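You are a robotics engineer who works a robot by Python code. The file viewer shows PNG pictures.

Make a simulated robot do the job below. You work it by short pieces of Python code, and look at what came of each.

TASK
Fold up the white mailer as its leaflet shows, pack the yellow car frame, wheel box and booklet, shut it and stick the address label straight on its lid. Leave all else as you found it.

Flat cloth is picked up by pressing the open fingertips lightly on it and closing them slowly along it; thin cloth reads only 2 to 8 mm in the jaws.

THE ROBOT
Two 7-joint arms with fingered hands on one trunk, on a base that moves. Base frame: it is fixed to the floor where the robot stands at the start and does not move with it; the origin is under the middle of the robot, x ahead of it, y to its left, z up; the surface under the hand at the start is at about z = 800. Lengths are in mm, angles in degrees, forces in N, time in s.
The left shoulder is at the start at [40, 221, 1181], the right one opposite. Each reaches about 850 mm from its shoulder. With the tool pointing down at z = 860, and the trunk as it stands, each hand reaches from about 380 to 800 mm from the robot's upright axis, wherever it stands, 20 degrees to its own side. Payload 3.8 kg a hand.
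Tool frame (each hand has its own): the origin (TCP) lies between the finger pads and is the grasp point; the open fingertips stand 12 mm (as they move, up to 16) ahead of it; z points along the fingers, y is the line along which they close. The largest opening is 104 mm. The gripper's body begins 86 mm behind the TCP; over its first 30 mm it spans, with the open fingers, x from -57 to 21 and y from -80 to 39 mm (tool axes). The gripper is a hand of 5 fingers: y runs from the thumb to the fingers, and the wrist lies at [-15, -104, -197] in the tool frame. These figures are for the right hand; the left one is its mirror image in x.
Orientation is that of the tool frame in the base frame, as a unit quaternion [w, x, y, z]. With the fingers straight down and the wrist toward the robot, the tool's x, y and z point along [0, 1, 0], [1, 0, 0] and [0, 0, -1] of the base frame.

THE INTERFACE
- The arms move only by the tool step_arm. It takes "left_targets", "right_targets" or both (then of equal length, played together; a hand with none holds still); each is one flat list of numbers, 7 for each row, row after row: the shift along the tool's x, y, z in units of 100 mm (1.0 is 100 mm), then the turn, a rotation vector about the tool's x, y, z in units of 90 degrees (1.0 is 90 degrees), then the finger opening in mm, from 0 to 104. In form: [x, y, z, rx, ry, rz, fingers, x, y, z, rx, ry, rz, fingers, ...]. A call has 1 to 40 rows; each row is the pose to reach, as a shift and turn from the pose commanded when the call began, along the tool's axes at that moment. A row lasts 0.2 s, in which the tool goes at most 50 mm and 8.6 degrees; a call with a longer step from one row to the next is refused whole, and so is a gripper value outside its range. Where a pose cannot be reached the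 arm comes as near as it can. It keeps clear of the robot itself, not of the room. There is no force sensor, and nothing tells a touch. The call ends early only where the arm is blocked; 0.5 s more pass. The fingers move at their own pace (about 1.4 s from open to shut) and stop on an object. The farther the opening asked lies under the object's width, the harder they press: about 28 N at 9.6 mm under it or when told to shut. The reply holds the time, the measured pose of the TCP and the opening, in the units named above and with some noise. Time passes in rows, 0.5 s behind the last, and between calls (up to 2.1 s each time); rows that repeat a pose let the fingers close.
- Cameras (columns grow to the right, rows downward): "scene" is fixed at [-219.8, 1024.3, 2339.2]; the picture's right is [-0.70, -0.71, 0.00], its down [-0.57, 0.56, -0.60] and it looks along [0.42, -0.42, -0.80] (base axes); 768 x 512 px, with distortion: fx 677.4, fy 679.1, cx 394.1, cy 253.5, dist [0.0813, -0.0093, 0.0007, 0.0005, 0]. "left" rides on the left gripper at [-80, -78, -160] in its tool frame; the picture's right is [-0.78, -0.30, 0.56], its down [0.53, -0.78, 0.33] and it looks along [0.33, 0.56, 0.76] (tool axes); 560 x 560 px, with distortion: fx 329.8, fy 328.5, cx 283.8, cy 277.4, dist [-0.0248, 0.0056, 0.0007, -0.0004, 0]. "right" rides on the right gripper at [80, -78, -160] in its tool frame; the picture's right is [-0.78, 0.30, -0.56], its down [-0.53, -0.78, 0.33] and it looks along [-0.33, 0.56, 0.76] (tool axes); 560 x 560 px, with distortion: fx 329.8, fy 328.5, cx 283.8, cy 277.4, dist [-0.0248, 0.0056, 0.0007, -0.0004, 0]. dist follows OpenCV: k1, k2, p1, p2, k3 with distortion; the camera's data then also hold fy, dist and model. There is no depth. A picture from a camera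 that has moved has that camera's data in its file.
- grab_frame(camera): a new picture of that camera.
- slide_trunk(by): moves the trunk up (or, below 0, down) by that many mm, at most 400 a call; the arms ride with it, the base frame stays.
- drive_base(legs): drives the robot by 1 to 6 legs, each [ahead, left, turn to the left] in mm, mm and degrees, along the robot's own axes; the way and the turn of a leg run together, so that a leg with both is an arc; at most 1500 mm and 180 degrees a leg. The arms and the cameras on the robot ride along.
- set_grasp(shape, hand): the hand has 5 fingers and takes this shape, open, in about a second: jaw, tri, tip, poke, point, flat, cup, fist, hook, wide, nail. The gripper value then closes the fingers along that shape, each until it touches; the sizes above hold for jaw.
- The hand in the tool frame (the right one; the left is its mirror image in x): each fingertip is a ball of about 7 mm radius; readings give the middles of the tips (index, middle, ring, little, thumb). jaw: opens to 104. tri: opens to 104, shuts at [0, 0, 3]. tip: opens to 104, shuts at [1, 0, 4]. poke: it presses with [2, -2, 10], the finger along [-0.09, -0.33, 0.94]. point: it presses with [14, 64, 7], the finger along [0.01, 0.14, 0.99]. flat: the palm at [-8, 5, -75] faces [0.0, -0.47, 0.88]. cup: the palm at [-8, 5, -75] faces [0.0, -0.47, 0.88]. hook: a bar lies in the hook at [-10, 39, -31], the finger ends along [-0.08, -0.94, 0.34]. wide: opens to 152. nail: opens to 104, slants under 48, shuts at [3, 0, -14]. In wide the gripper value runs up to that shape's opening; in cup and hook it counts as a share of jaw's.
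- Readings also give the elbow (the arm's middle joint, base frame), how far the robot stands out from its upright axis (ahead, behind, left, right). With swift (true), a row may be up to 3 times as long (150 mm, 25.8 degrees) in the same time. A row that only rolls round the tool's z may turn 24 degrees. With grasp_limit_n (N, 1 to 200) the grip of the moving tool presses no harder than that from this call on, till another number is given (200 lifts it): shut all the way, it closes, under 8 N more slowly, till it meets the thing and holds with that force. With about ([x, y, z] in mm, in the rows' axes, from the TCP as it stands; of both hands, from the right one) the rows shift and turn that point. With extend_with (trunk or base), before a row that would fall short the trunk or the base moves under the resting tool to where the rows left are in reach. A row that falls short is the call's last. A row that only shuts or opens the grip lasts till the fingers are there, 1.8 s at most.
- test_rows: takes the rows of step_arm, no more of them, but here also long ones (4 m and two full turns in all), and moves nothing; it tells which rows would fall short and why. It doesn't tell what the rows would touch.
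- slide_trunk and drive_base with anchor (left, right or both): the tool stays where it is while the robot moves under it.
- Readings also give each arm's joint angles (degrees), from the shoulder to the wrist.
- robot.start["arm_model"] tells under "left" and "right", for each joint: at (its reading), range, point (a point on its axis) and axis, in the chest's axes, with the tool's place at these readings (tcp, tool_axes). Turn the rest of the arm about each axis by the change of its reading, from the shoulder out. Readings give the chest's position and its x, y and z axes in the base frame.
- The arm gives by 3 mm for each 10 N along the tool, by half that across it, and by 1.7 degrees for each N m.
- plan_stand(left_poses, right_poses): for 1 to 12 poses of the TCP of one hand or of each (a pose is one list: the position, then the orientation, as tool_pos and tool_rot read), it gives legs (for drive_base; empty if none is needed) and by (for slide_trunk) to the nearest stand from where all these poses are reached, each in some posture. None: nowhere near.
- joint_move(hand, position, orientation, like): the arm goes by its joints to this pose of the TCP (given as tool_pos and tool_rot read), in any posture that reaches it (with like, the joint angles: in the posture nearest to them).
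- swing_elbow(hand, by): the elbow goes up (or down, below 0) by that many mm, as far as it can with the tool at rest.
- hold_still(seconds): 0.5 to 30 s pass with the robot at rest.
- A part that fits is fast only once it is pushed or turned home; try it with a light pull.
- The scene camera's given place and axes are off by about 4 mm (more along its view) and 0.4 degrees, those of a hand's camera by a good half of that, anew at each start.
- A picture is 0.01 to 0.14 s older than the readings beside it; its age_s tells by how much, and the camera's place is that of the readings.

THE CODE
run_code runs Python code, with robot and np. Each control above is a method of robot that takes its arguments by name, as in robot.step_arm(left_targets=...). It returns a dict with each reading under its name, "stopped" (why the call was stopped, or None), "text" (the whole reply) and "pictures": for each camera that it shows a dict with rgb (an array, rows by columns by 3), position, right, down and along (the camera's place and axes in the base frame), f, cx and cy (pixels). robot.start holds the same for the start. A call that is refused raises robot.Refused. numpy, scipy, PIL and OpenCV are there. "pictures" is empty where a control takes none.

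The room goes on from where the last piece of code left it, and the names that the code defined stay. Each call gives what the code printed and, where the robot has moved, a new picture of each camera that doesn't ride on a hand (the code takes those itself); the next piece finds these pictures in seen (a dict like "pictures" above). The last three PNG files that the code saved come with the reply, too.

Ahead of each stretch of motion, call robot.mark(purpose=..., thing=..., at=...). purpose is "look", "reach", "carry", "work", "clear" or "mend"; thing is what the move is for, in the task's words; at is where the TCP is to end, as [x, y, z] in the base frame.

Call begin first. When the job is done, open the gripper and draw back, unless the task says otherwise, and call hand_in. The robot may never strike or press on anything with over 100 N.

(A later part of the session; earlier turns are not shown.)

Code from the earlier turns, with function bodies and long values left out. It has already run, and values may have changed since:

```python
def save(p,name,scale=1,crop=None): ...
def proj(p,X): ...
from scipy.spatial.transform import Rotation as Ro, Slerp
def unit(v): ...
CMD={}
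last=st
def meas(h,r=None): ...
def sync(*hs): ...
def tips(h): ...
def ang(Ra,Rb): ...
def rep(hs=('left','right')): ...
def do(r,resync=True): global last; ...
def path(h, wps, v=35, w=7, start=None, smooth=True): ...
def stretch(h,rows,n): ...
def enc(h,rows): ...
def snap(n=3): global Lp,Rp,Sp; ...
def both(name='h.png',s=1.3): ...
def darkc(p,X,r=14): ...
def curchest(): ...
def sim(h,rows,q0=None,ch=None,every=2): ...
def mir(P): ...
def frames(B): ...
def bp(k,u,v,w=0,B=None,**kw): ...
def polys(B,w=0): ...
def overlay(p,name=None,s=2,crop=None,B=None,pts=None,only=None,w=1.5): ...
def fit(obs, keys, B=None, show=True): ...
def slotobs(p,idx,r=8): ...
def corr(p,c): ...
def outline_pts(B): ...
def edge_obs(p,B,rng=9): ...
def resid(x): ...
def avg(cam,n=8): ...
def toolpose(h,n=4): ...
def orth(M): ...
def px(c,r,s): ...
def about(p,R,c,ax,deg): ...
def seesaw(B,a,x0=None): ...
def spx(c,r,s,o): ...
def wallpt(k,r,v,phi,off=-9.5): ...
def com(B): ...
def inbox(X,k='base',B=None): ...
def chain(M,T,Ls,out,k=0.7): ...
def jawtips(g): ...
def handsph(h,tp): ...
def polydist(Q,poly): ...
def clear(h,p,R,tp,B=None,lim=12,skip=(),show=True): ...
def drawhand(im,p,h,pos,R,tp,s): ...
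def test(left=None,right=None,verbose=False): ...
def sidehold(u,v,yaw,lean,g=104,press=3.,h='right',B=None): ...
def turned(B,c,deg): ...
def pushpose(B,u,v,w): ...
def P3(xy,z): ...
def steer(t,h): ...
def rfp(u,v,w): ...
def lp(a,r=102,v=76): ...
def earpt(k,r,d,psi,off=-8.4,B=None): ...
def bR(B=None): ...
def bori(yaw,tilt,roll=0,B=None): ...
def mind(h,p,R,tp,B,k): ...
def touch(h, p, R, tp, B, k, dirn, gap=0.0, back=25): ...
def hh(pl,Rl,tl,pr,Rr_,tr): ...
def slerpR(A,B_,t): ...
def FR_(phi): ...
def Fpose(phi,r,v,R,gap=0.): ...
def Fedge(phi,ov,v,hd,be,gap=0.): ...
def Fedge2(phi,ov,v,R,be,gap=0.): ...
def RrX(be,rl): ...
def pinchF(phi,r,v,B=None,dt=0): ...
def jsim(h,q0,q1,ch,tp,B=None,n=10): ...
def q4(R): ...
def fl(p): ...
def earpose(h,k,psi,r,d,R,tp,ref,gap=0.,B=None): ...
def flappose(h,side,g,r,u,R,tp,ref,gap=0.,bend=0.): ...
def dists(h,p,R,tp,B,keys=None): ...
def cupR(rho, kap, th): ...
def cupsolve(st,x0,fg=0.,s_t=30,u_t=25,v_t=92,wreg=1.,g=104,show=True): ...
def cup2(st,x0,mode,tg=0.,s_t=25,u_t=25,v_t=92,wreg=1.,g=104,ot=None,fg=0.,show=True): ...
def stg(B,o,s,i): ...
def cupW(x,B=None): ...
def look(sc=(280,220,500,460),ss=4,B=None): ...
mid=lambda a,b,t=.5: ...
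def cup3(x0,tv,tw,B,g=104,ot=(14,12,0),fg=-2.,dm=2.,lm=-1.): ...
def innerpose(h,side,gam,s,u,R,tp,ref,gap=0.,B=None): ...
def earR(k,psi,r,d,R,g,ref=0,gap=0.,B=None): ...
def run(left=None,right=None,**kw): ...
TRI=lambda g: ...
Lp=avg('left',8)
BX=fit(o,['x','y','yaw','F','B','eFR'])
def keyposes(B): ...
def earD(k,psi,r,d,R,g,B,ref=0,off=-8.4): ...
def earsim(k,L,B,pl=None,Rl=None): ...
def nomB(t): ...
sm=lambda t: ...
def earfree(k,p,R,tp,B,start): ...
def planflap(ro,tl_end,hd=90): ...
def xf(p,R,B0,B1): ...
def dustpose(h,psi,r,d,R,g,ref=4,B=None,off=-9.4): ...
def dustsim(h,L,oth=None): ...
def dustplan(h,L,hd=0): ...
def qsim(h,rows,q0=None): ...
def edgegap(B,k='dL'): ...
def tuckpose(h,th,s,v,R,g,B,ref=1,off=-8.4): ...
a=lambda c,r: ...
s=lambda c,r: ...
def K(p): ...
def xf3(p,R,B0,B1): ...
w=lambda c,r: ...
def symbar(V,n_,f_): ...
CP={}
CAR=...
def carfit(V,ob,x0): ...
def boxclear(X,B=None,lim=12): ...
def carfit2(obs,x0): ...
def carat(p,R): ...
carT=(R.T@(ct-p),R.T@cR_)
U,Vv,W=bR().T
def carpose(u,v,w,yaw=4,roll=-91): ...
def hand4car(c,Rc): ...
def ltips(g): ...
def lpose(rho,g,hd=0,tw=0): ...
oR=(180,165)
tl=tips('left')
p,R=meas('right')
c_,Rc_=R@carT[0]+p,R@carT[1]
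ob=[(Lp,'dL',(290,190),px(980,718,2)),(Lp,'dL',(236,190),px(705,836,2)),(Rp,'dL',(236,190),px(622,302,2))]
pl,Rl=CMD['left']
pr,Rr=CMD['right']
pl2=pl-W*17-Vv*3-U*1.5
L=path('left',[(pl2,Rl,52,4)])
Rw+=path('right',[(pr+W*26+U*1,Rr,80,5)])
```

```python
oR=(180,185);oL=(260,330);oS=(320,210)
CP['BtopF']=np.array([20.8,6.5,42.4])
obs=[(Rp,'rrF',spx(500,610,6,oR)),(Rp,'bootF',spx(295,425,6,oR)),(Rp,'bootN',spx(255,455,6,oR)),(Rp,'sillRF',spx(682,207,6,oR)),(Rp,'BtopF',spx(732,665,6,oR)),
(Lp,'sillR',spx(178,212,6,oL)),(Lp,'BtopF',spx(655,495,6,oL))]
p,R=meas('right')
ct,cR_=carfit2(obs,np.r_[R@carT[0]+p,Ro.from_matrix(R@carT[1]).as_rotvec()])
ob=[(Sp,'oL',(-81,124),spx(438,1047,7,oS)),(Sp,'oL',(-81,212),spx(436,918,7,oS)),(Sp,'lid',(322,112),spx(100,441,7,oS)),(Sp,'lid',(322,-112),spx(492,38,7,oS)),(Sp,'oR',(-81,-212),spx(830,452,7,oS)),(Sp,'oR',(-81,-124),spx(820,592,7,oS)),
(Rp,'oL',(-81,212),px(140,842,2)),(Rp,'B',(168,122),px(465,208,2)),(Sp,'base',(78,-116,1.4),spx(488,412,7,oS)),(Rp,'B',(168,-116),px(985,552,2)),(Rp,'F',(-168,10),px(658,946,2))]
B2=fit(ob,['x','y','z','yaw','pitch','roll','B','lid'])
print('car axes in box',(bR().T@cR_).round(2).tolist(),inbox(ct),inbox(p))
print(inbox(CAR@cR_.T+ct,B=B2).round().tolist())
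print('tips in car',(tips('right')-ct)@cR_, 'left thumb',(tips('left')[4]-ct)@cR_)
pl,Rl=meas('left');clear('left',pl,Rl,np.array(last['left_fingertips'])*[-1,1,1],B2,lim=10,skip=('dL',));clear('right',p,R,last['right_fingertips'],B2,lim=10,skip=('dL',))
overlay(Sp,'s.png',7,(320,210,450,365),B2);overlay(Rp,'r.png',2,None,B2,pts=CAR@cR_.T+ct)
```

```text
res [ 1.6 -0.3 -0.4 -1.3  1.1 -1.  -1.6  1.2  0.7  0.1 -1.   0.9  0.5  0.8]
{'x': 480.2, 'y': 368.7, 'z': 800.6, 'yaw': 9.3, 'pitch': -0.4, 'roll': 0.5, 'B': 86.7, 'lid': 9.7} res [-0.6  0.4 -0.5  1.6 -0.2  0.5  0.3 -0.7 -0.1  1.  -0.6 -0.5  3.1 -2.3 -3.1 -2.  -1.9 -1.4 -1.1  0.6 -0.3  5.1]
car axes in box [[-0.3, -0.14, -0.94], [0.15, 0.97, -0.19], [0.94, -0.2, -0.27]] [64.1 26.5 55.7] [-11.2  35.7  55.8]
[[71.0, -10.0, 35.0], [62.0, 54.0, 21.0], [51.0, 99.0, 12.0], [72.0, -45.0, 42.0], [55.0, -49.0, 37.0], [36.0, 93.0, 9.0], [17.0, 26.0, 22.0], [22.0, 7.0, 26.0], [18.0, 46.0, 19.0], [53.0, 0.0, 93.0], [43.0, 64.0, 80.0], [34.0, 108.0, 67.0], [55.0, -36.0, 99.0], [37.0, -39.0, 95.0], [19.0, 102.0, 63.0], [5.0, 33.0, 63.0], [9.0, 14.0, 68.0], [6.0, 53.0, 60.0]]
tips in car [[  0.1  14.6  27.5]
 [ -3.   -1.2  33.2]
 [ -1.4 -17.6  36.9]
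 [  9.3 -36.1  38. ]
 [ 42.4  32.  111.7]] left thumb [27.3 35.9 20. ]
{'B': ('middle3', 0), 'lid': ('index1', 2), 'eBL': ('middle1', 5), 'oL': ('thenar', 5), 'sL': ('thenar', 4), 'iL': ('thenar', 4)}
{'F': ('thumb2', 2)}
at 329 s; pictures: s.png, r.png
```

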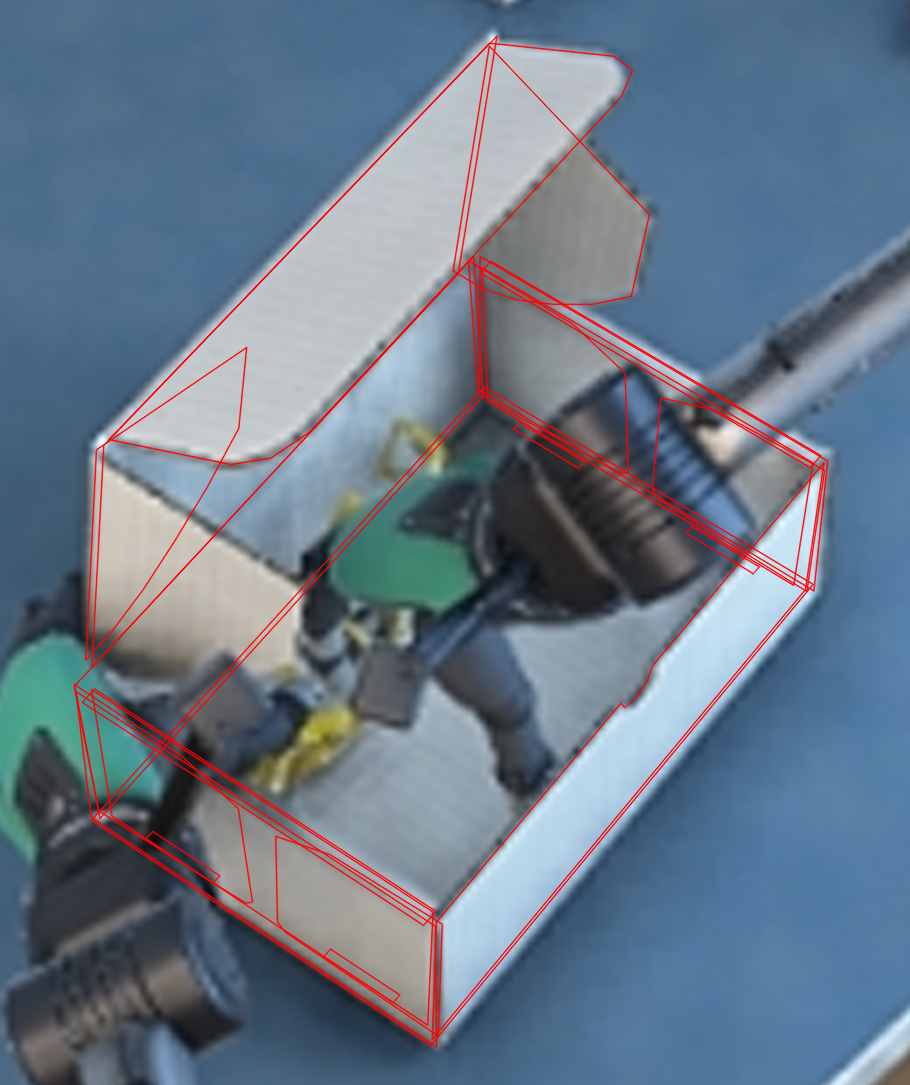

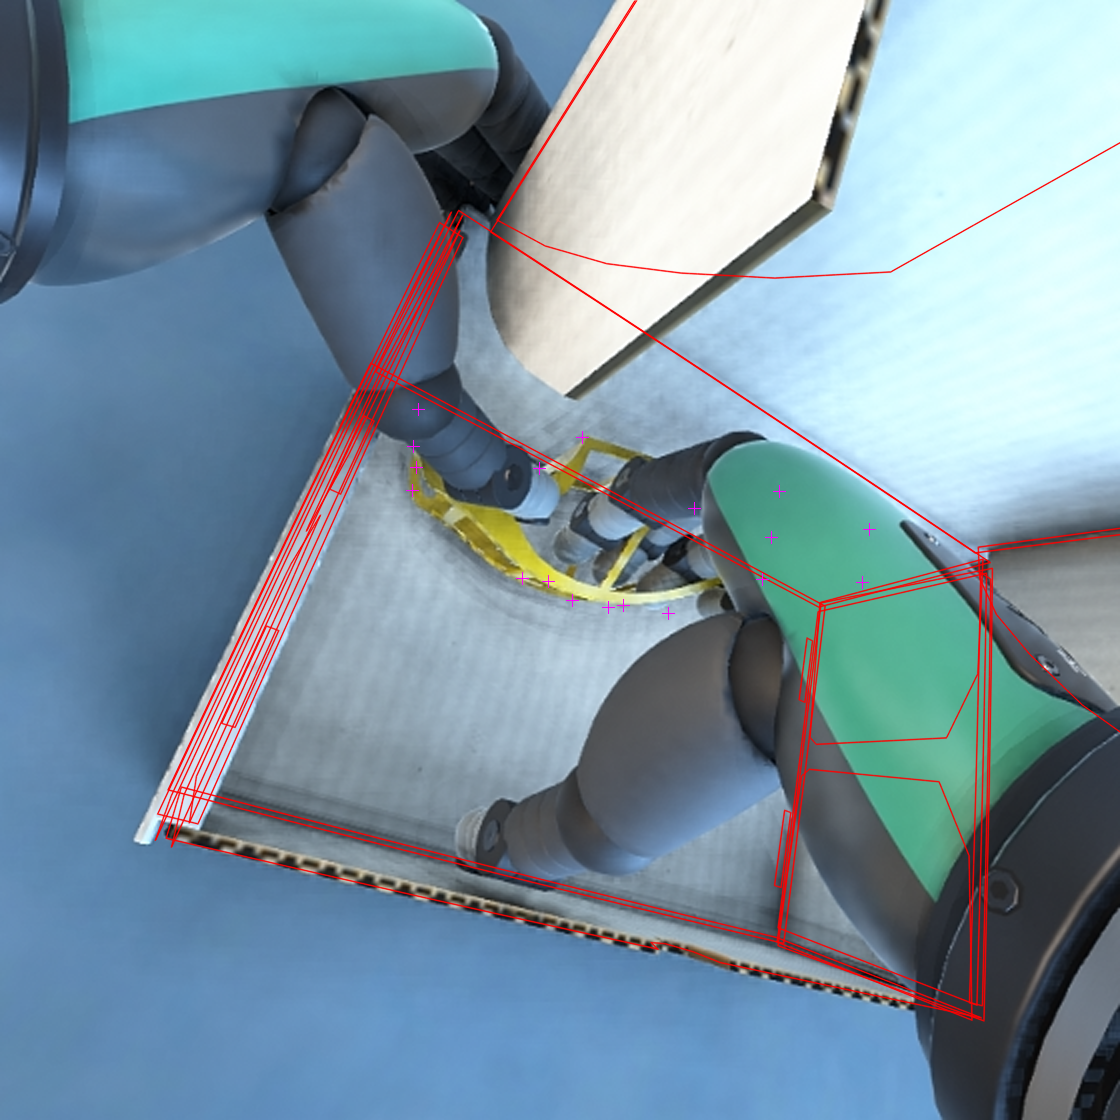

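```python
BX.update(fit(ob,['x','y','yaw','B','lid']));BX['dL']=105
U,Vv,W=bR().T
pl,Rl=CMD['left'];pr,Rr=CMD['right']
piv=pr+Rr@np.array([-35,48,-10.])
pa,Ra=about(pr,Rr,piv,U,5)
L=path('left',[(pl-W*2,Rl,52,1)])
Rw=path('right',[(pa+W*6+U*6,Ra,82,3.5),(pa+W*16+U*11,Ra,82,4)])
for r in Rw[-1:]: clear('right',r[0],r[1],jawtips(82),lim=20)
robot.mark(purpose='mend',thing='yellow car frame',at=Rw[-1][0].tolist())
run(L,Rw,pad=True)
print(last['left_fingertips'],last['right_fingertips'])
snap();save(Rp,'r.png',2); save(Lp,'l.png',2); save(Sp,'s.png',4,(280,200,500,440))
```

```text
{'x': 479.8, 'y': 368.1, 'yaw': 9.3, 'B': 86.5, 'lid': 10.6} res [-0.4  0.3 -0.6  1.7 -0.5  1.1  0.1 -0.5 -0.   0.6 -0.3 -0.9  2.4 -2.9 -3.4 -1.6 -1.6 -1.6  0.2 -0.   0.6  5.6]
{'F': ('thumb3', 15)}
t 330.6 stopped None base [-52.0, 281.6, 0.7] chest [-50.2, 283.0, 1186.0]
  left [528.1 449.  871.9] dev [1.7 0.4 6.5] 0.5deg open 53.1 q [ 55.  60. -72.  93.  93. -12.  42.] elb [ 121.  744. 1076.]
  right [463.7 411.1 875.6] dev [-1.5  1.8 -2.5] 1.0deg open 81.0 q [  95.    5. -106.   80.   64.  -62.   87.] elb [ 285.   67. 1169.]
[[-5.9, 35.1, 3.4], [11.2, 34.2, 4.3], [27.3, 33.7, -0.7], [43.6, 36.4, -13.3], [-2.3, -33.2, 3.2]] [[5.8, 47.8, 3.7], [-11.2, 48.0, 4.3], [-27.5, 48.0, -0.3], [-43.8, 49.1, -15.0], [1.1, -49.2, 3.1]]
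at 331 s; pictures: scene, r.png, l.png, s.png
```

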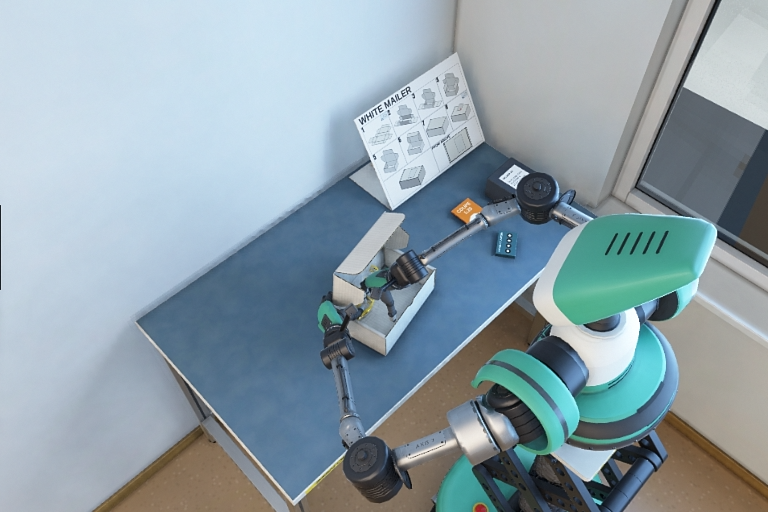

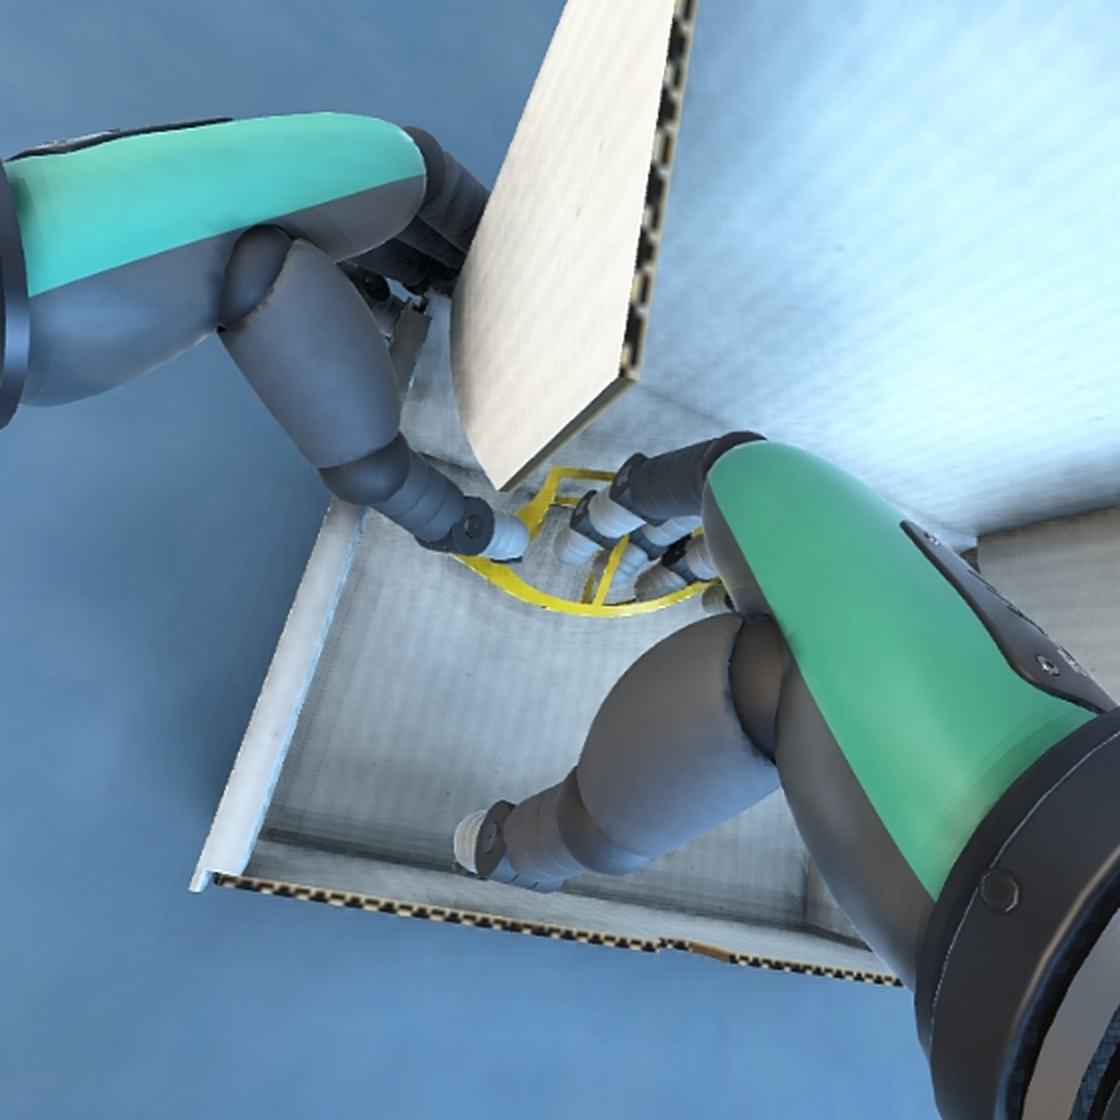

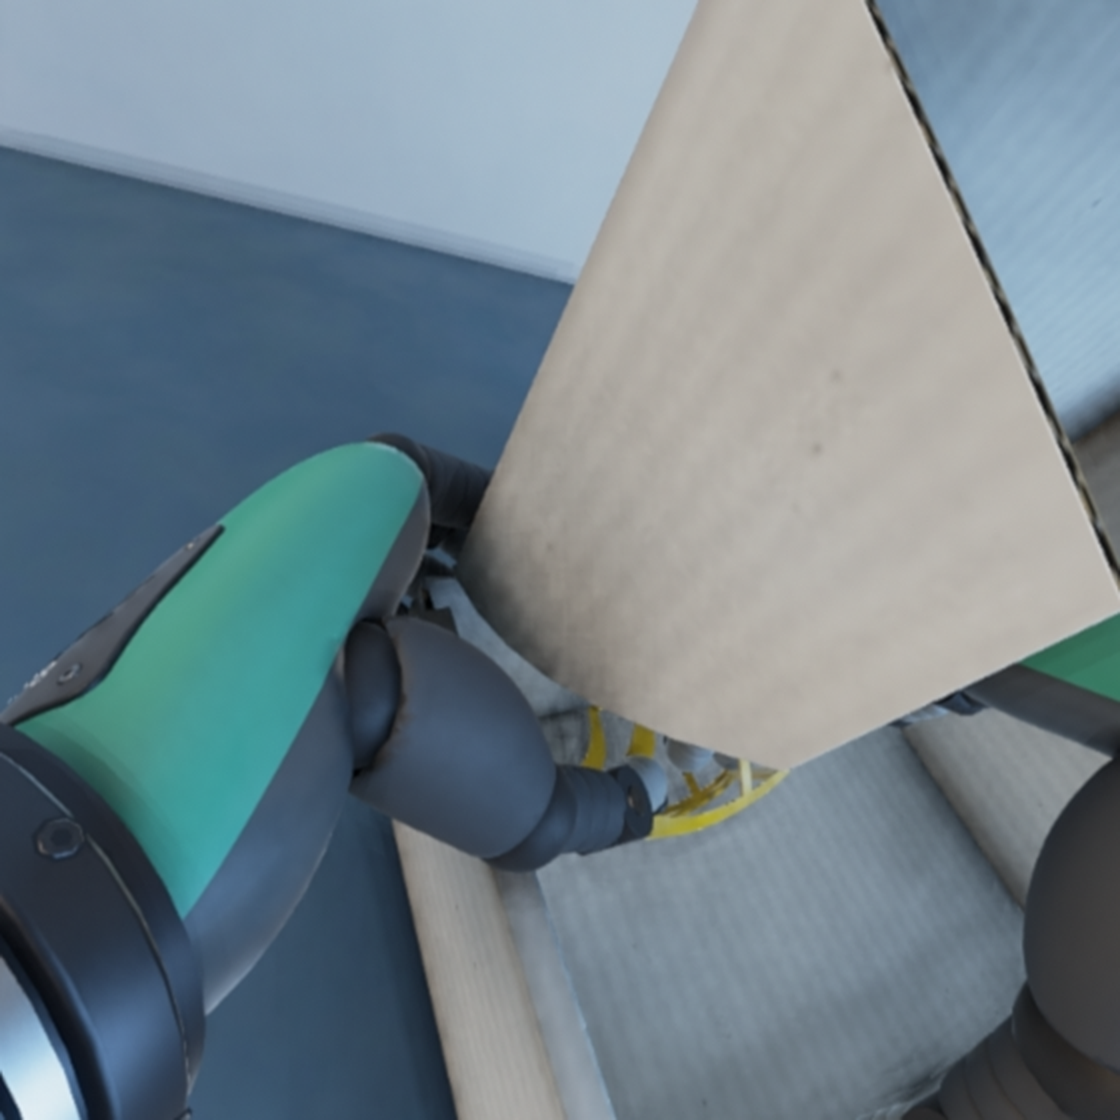

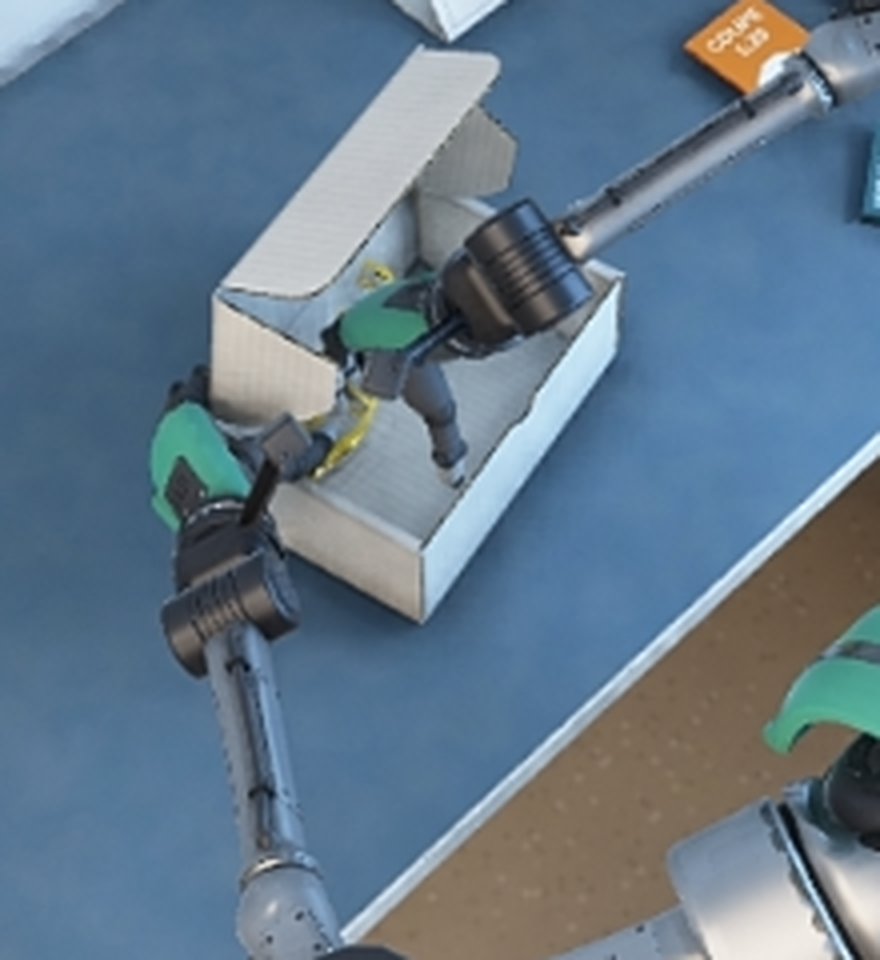

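```python
snap(5)
save(Rp,'r.png',8,(220,205,380,325)); save(Lp,'l.png',5,(260,300,500,460)); save(Sp,'s.png',7,(320,205,450,360))
```

```text
at 331 s; pictures: r.png, l.png, s.png
```

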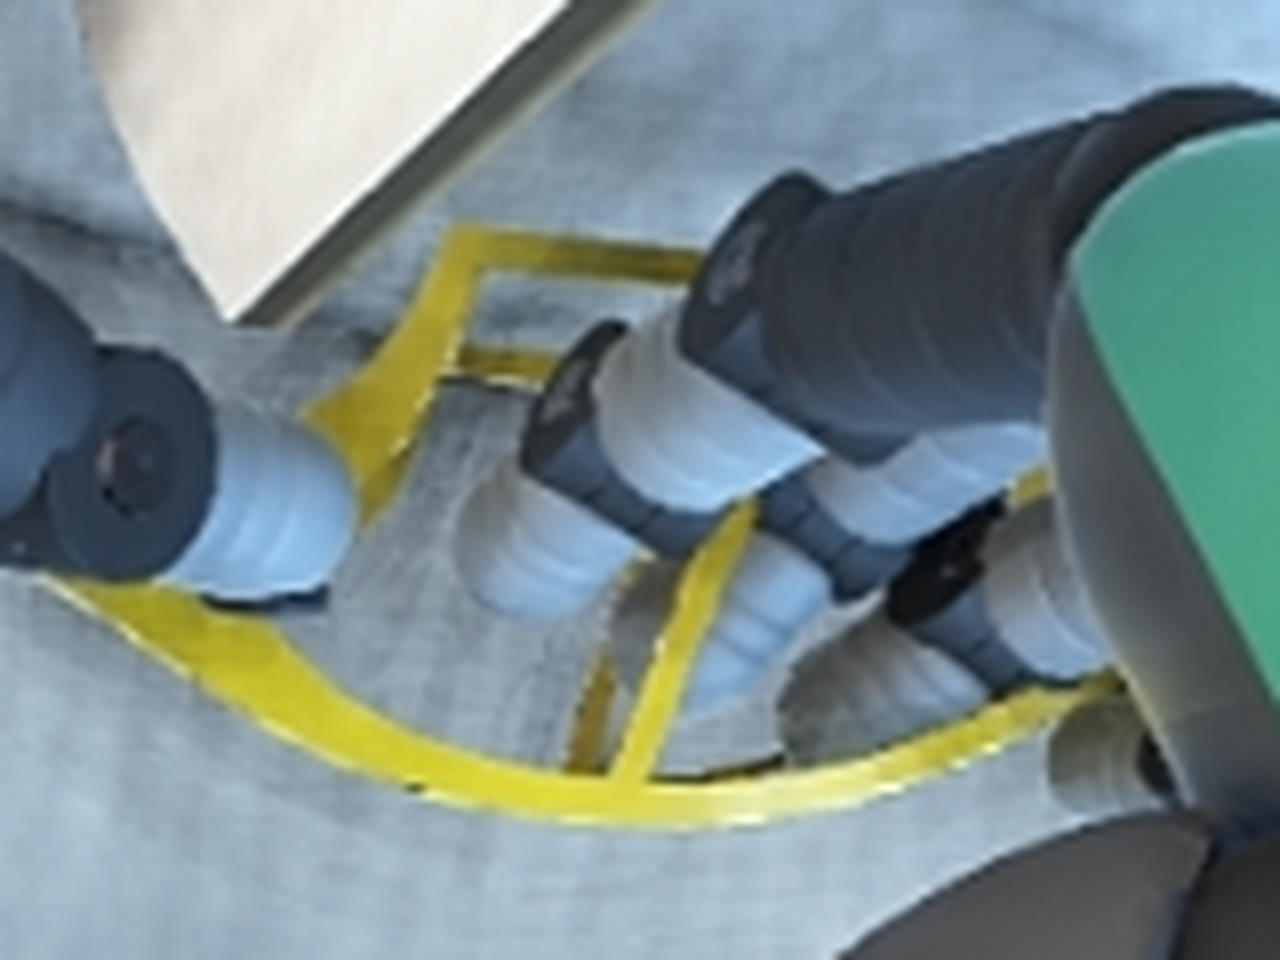

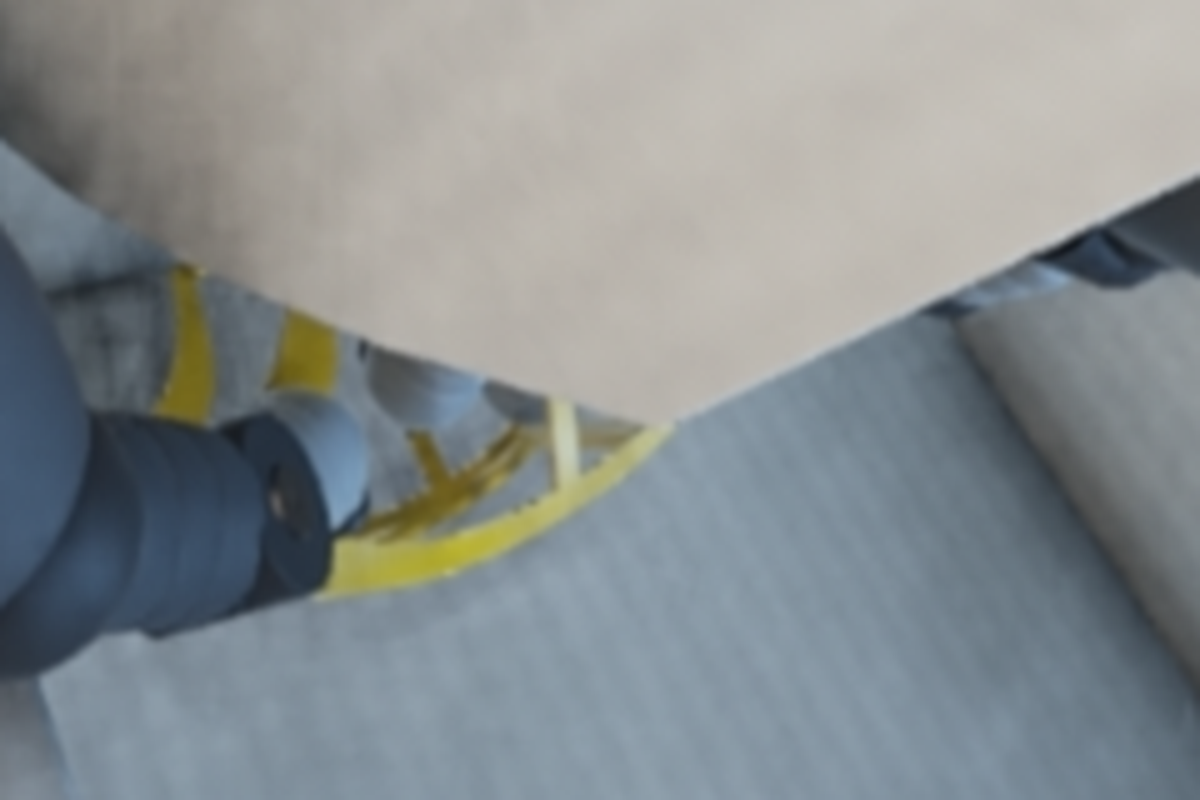

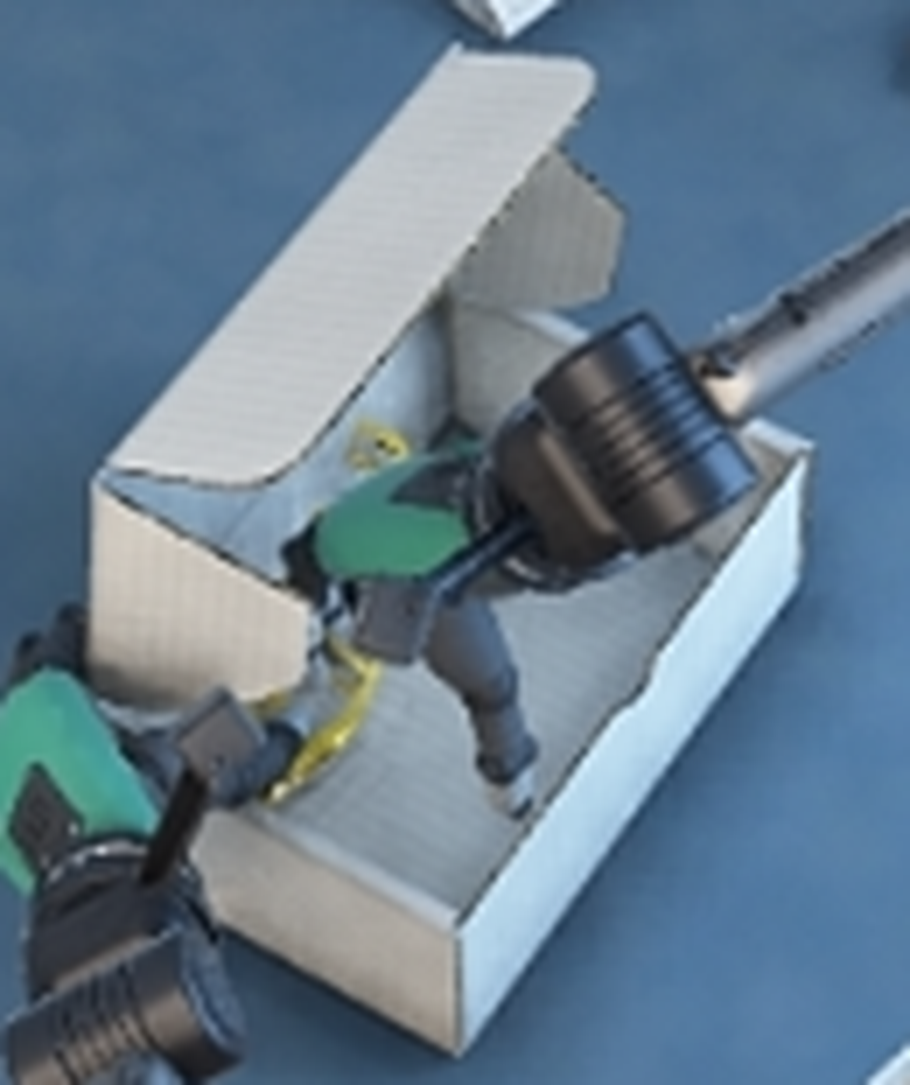

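```python
oR=(220,205);oL=(260,300);oS=(320,205)
obs=[(Rp,'sillRF',spx(462,236,8,oR)),(Rp,'BtopF',spx(625,800,8,oR)),(Rp,'Btop',spx(582,795,8,oR)),(Rp,'rrF',spx(345,745,8,oR)),
(Lp,'sillR',spx(185,270,5,oL)),(Lp,'BtopF',spx(568,490,5,oL)),(Lp,'Btop',spx(442,490,5,oL))]
p,R=meas('right')
ct,cR_=carfit2(obs,np.r_[ct,Ro.from_matrix(cR_).as_rotvec()])
ob=[(Sp,'oL',(-81,124),spx(459,1055,7,oS)),(Sp,'oL',(-81,212),spx(457,930,7,oS)),(Sp,'lid',(322,112),spx(100,470,7,oS)),(Sp,'lid',(322,-112),spx(457,47,7,oS)),(Sp,'oR',(-81,-212),spx(812,445,7,oS)),(Sp,'oR',(-81,-124),spx(800,580,7,oS)),
(Rp,'oL',(-81,212),px(195,888,2)),(Rp,'B',(168,122),px(425,292,2)),(Sp,'base',(78,-116,1.4),spx(457,415,7,oS)),(Rp,'B',(168,-116),px(975,540,2)),(Rp,'F',(-168,10),px(662,945,2))]
B2=fit(ob,['x','y','z','yaw','pitch','roll','B','lid'])
print('car axes in box',(bR(B2).T@cR_).round(2).tolist(),inbox(ct,B=B2),inbox(p,B=B2))
print(inbox(CAR@cR_.T+ct,B=B2).round().tolist())
print('tips in car',(tips('right')-ct)@cR_, 'left thumb',(tips('left')[4]-ct)@cR_)
S,N=handsph('right',np.array(last['right_fingertips']))
Xc=((S[:,:3]@R.T+p)-ct)@cR_
for n_,x,r in zip(N,Xc,S[:,3]):
    if n_[:-1] in('index','middle','ring','little') and x[0]<42: print(n_,x,r.round(1))
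pl,Rl=meas('left');clear('left',pl,Rl,np.array(last['left_fingertips'])*[-1,1,1],B2,lim=10,skip=('dL',));clear('right',p,R,last['right_fingertips'],B2,lim=10,skip=('dL',))
overlay(Rp,'r.png',3,(150,150,450,400),B2,pts=CAR@cR_.T+ct,only=('base',));overlay(Sp,'s.png',7,(320,205,450,360),B2,pts=CAR@cR_.T+ct,only=('base',))
```

```text
res [ 0.8  1.2 -0.2 -1.  -0.4 -1.  -1.1 -0.1  0.1  0.7  0.1 -0.1  0.8 -0.3]
{'x': 489.8, 'y': 364.9, 'z': 801.8, 'yaw': 13.7, 'pitch': 0.0, 'roll': 0.5, 'B': 87.4, 'lid': 9.3} res [-0.8  0.7 -0.8  1.1 -0.1  0.9 -0.3 -0.3 -1.1  0.3 -1.1 -0.2  2.2 -2.2 -1.8 -1.  -2.6  0.3 -0.7  0.5  0.3  4.4]
car axes in box [[-0.29, -0.09, -0.95], [0.27, 0.95, -0.17], [0.92, -0.31, -0.25]] [58.8 32.9 59.9] [-14.5  51.7  73.4]
[[71.0, -14.0, 44.0], [65.0, 49.0, 23.0], [57.0, 93.0, 9.0], [70.0, -48.0, 55.0], [53.0, -51.0, 50.0], [42.0, 88.0, 6.0], [20.0, 24.0, 27.0], [23.0, 5.0, 33.0], [22.0, 43.0, 21.0], [53.0, 4.0, 101.0], [48.0, 66.0, 80.0], [40.0, 109.0, 62.0], [53.0, -31.0, 110.0], [35.0, -34.0, 107.0], [25.0, 104.0, 59.0], [7.0, 36.0, 67.0], [11.0, 17.0, 74.0], [9.0, 56.0, 62.0]]
tips in car [[ 14.7  16.2  21.6]
 [  8.6   1.9  28.4]
 [  7.  -14.3  33.3]
 [ 13.1 -35.4  33.9]
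 [ 59.7  32.6 106.1]] left thumb [29.8 36.4 24.7]
index2 [37.9  1.7  7. ] 8.5
index2 [32.1  4.5  9. ] 8.2
index2 [26.3  7.4 11. ] 8.0
index3 [26.3  7.4 11. ] 7.5
index3 [22.5 10.3 14.6] 7.3
index3 [18.6 13.3 18.1] 7.2
index3 [14.7 16.2 21.6] 7.0
middle1 [ 39.5 -20.1   6.3] 9.0
middle2 [ 39.5 -20.1   6.3] 9.0
middle2 [ 34.1 -17.    8.7] 8.8
middle2 [ 28.6 -13.8  11.1] 8.5
middle2 [ 23.1 -10.6  13.5] 8.2
middle2 [17.7 -7.4 15.9] 8.0
middle3 [17.7 -7.4 15.9] 7.5
middle3 [14.6 -4.3 20. ] 7.3
middle3 [11.6 -1.2 24.2] 7.2
middle3 [ 8.6  1.9 28.4] 7.0
ring1 [ 37.5 -37.1  11.9] 9.0
ring2 [ 37.5 -37.1  11.9] 9.0
ring2 [ 32.  -33.8  14.1] 8.8
ring2 [ 26.5 -30.4  16.3] 8.5
ring2 [ 21.1 -27.1  18.5] 8.2
ring2 [ 15.6 -23.8  20.7] 8.0
ring3 [ 15.6 -23.8  20.7] 7.5
ring3 [ 12.7 -20.6  24.9] 7.3
ring3 [  9.8 -17.4  29.1] 7.2
ring3 [  7.  -14.3  33.3] 7.0
little2 [ 40.2 -50.7  26.4] 8.8
little2 [ 35.  -48.2  26.8] 8.5
little2 [ 29.9 -45.7  27.3] 8.2
little2 [ 24.7 -43.3  27.8] 8.0
little3 [ 24.7 -43.3  27.8] 7.5
little3 [ 20.8 -40.6  29.8] 7.3
little3 [ 17.  -38.   31.9] 7.2
little3 [ 13.1 -35.4  33.9] 7.0
{'B': ('index3', 0), 'lid': ('index1', 5), 'eBL': ('middle1', 7), 'oL': ('thenar', 4), 'sL': ('thumb2', 2), 'iL': ('thumb2', 2)}
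{'F': ('thumb3', 8)}
at 331 s; pictures: r.png, s.png
```

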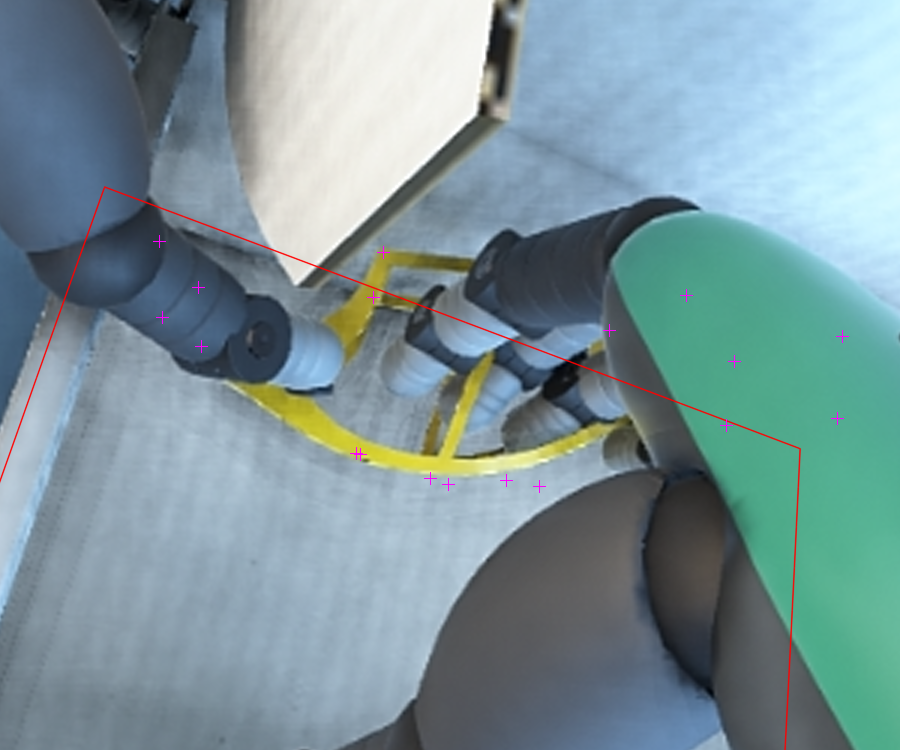

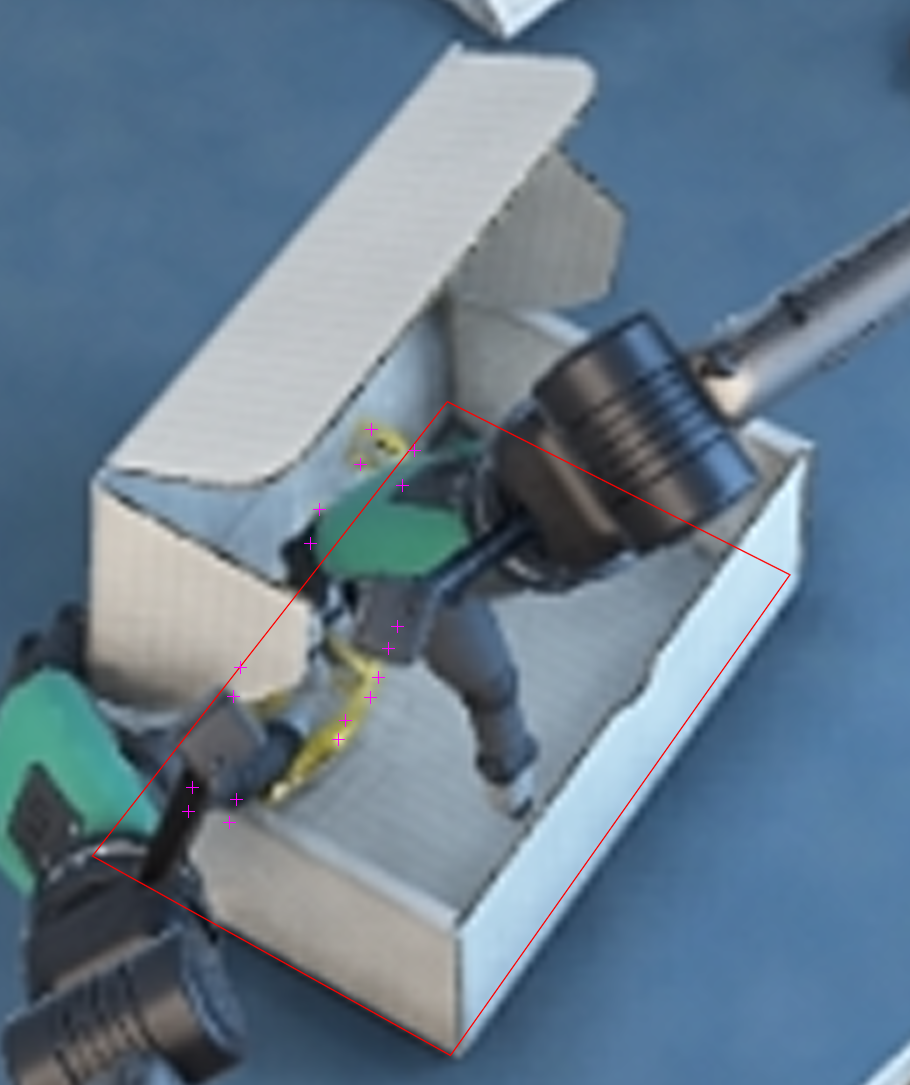

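```python
BX.update(fit(ob,['x','y','yaw','B','lid'],show=False))
U,Vv,W=bR().T
pr,Rr=CMD['right']
piv=cR_@np.array([28,1,12.])+ct+(pr-meas('right')[0])
ax=unit(-cR_[:,2]*[1,1,0])
pa,Ra=about(pr,Rr,piv,ax,-17)
pa=pa-W*14-Vv*1
Rw=path('right',[(pa,Ra,82,4)],w=2.5)
for r in Rw[::2]+Rw[-1:]: print(clear('right',r[0],r[1],jawtips(82),lim=12,show=False),hh(*meas('left'),jawtips(52),r[0],r[1],jawtips(82)))
print(inbox(pa),qsim('right',Rw));test(None,Rw)
```

```text
{'F': ('thumb3', 10)} (13, 'camera', 'camera')
{'F': ('thumb2', 7)} (2, 'camera', 'camera')
{'F': ('thumb2', 7)} (-1, 'camera', 'camera')
{'F': ('thumb2', 7)} (4, 'camera', 'camera')
{'F': ('thumb2', 7)} (4, 'camera', 'camera')
[-12.6  45.3  57. ] ('emax 0 mmin 20 dq 4', array([ 83.,  -3., -96.,  73.,  43., -82.,  79.]))
right 7 rows: every row is in reach
at 331 s; pictures: scene
```

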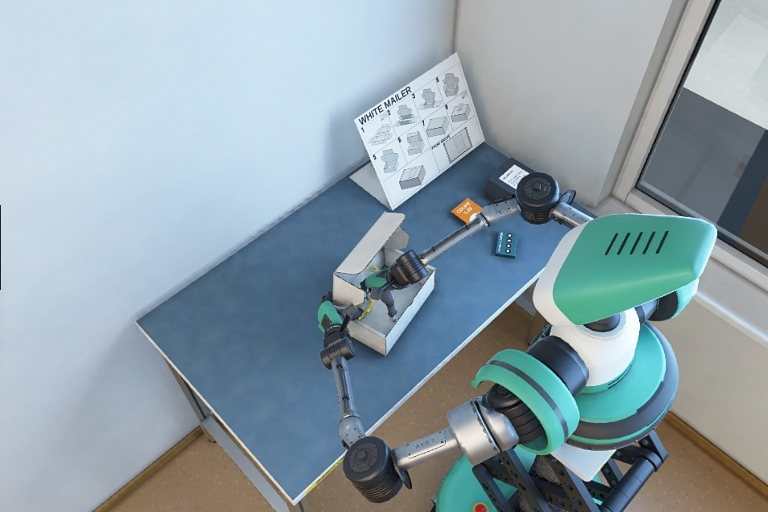

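```python
pa,Ra=about(pr,Rr,piv,ax,-10)
pa=pa-W*15-Vv*1
pm,Rm=about(pr,Rr,piv,ax,-4);pm=pm-W*10
Rw=path('right',[(pm,Rm,82,4),(pa,Ra,82,4)],w=2.5)
for r in Rw: print(clear('right',r[0],r[1],jawtips(82),lim=12,show=False),hh(*meas('left'),jawtips(52),r[0],r[1],jawtips(82)))
robot.mark(purpose='mend',thing='yellow car frame',at=Rw[-1][0].tolist())
if test(None,Rw): run(None,Rw)
print(last['left_fingertips'],last['right_fingertips'])
snap();save(Rp,'r.png',4,(150,130,450,400)); save(Lp,'l.png',5,(260,300,500,460)); save(Sp,'s.png',7,(320,205,450,360))
```

```text
{'F': ('thumb3', 9)} (15, 'thumb3', 'index3')
{'F': ('thumb2', 8)} (11, 'camera', 'camera')
{'F': ('thumb2', 7)} (8, 'camera', 'camera')
{'F': ('thumb2', 7)} (4, 'camera', 'camera')
{'F': ('thumb2', 7)} (1, 'camera', 'camera')
{'F': ('thumb2', 7)} (0, 'camera', 'camera')
right 6 rows: every row is in reach
t 332.3 stopped None base [-52.0, 281.6, 0.7] chest [-50.2, 282.4, 1186.5]
  left [528.3 450.2 871.5] dev [1.9 1.6 6.1] 0.6deg open 51.8 q [ 55.  60. -72.  93.  91. -12.  43.] elb [ 119.  747. 1079.]
  right [466.1 405.5 861. ] dev [-0.1 -1.1  1.5] 0.2deg open 82.0 q [  96.   -1. -109.   77.   60.  -68.   88.] elb [ 282.  101. 1173.]
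[[-6.2, 31.1, 4.1], [11.3, 32.9, 4.7], [27.3, 33.7, -0.7], [43.6, 36.4, -13.3], [5.8, -35.5, 2.1]] [[5.9, 47.5, 4.3], [-11.2, 48.0, 4.3], [-26.9, 49.7, 0.5], [-43.2, 49.3, -15.1], [1.1, -49.2, 3.1]]
at 332 s; pictures: scene, r.png, l.png, s.png
```

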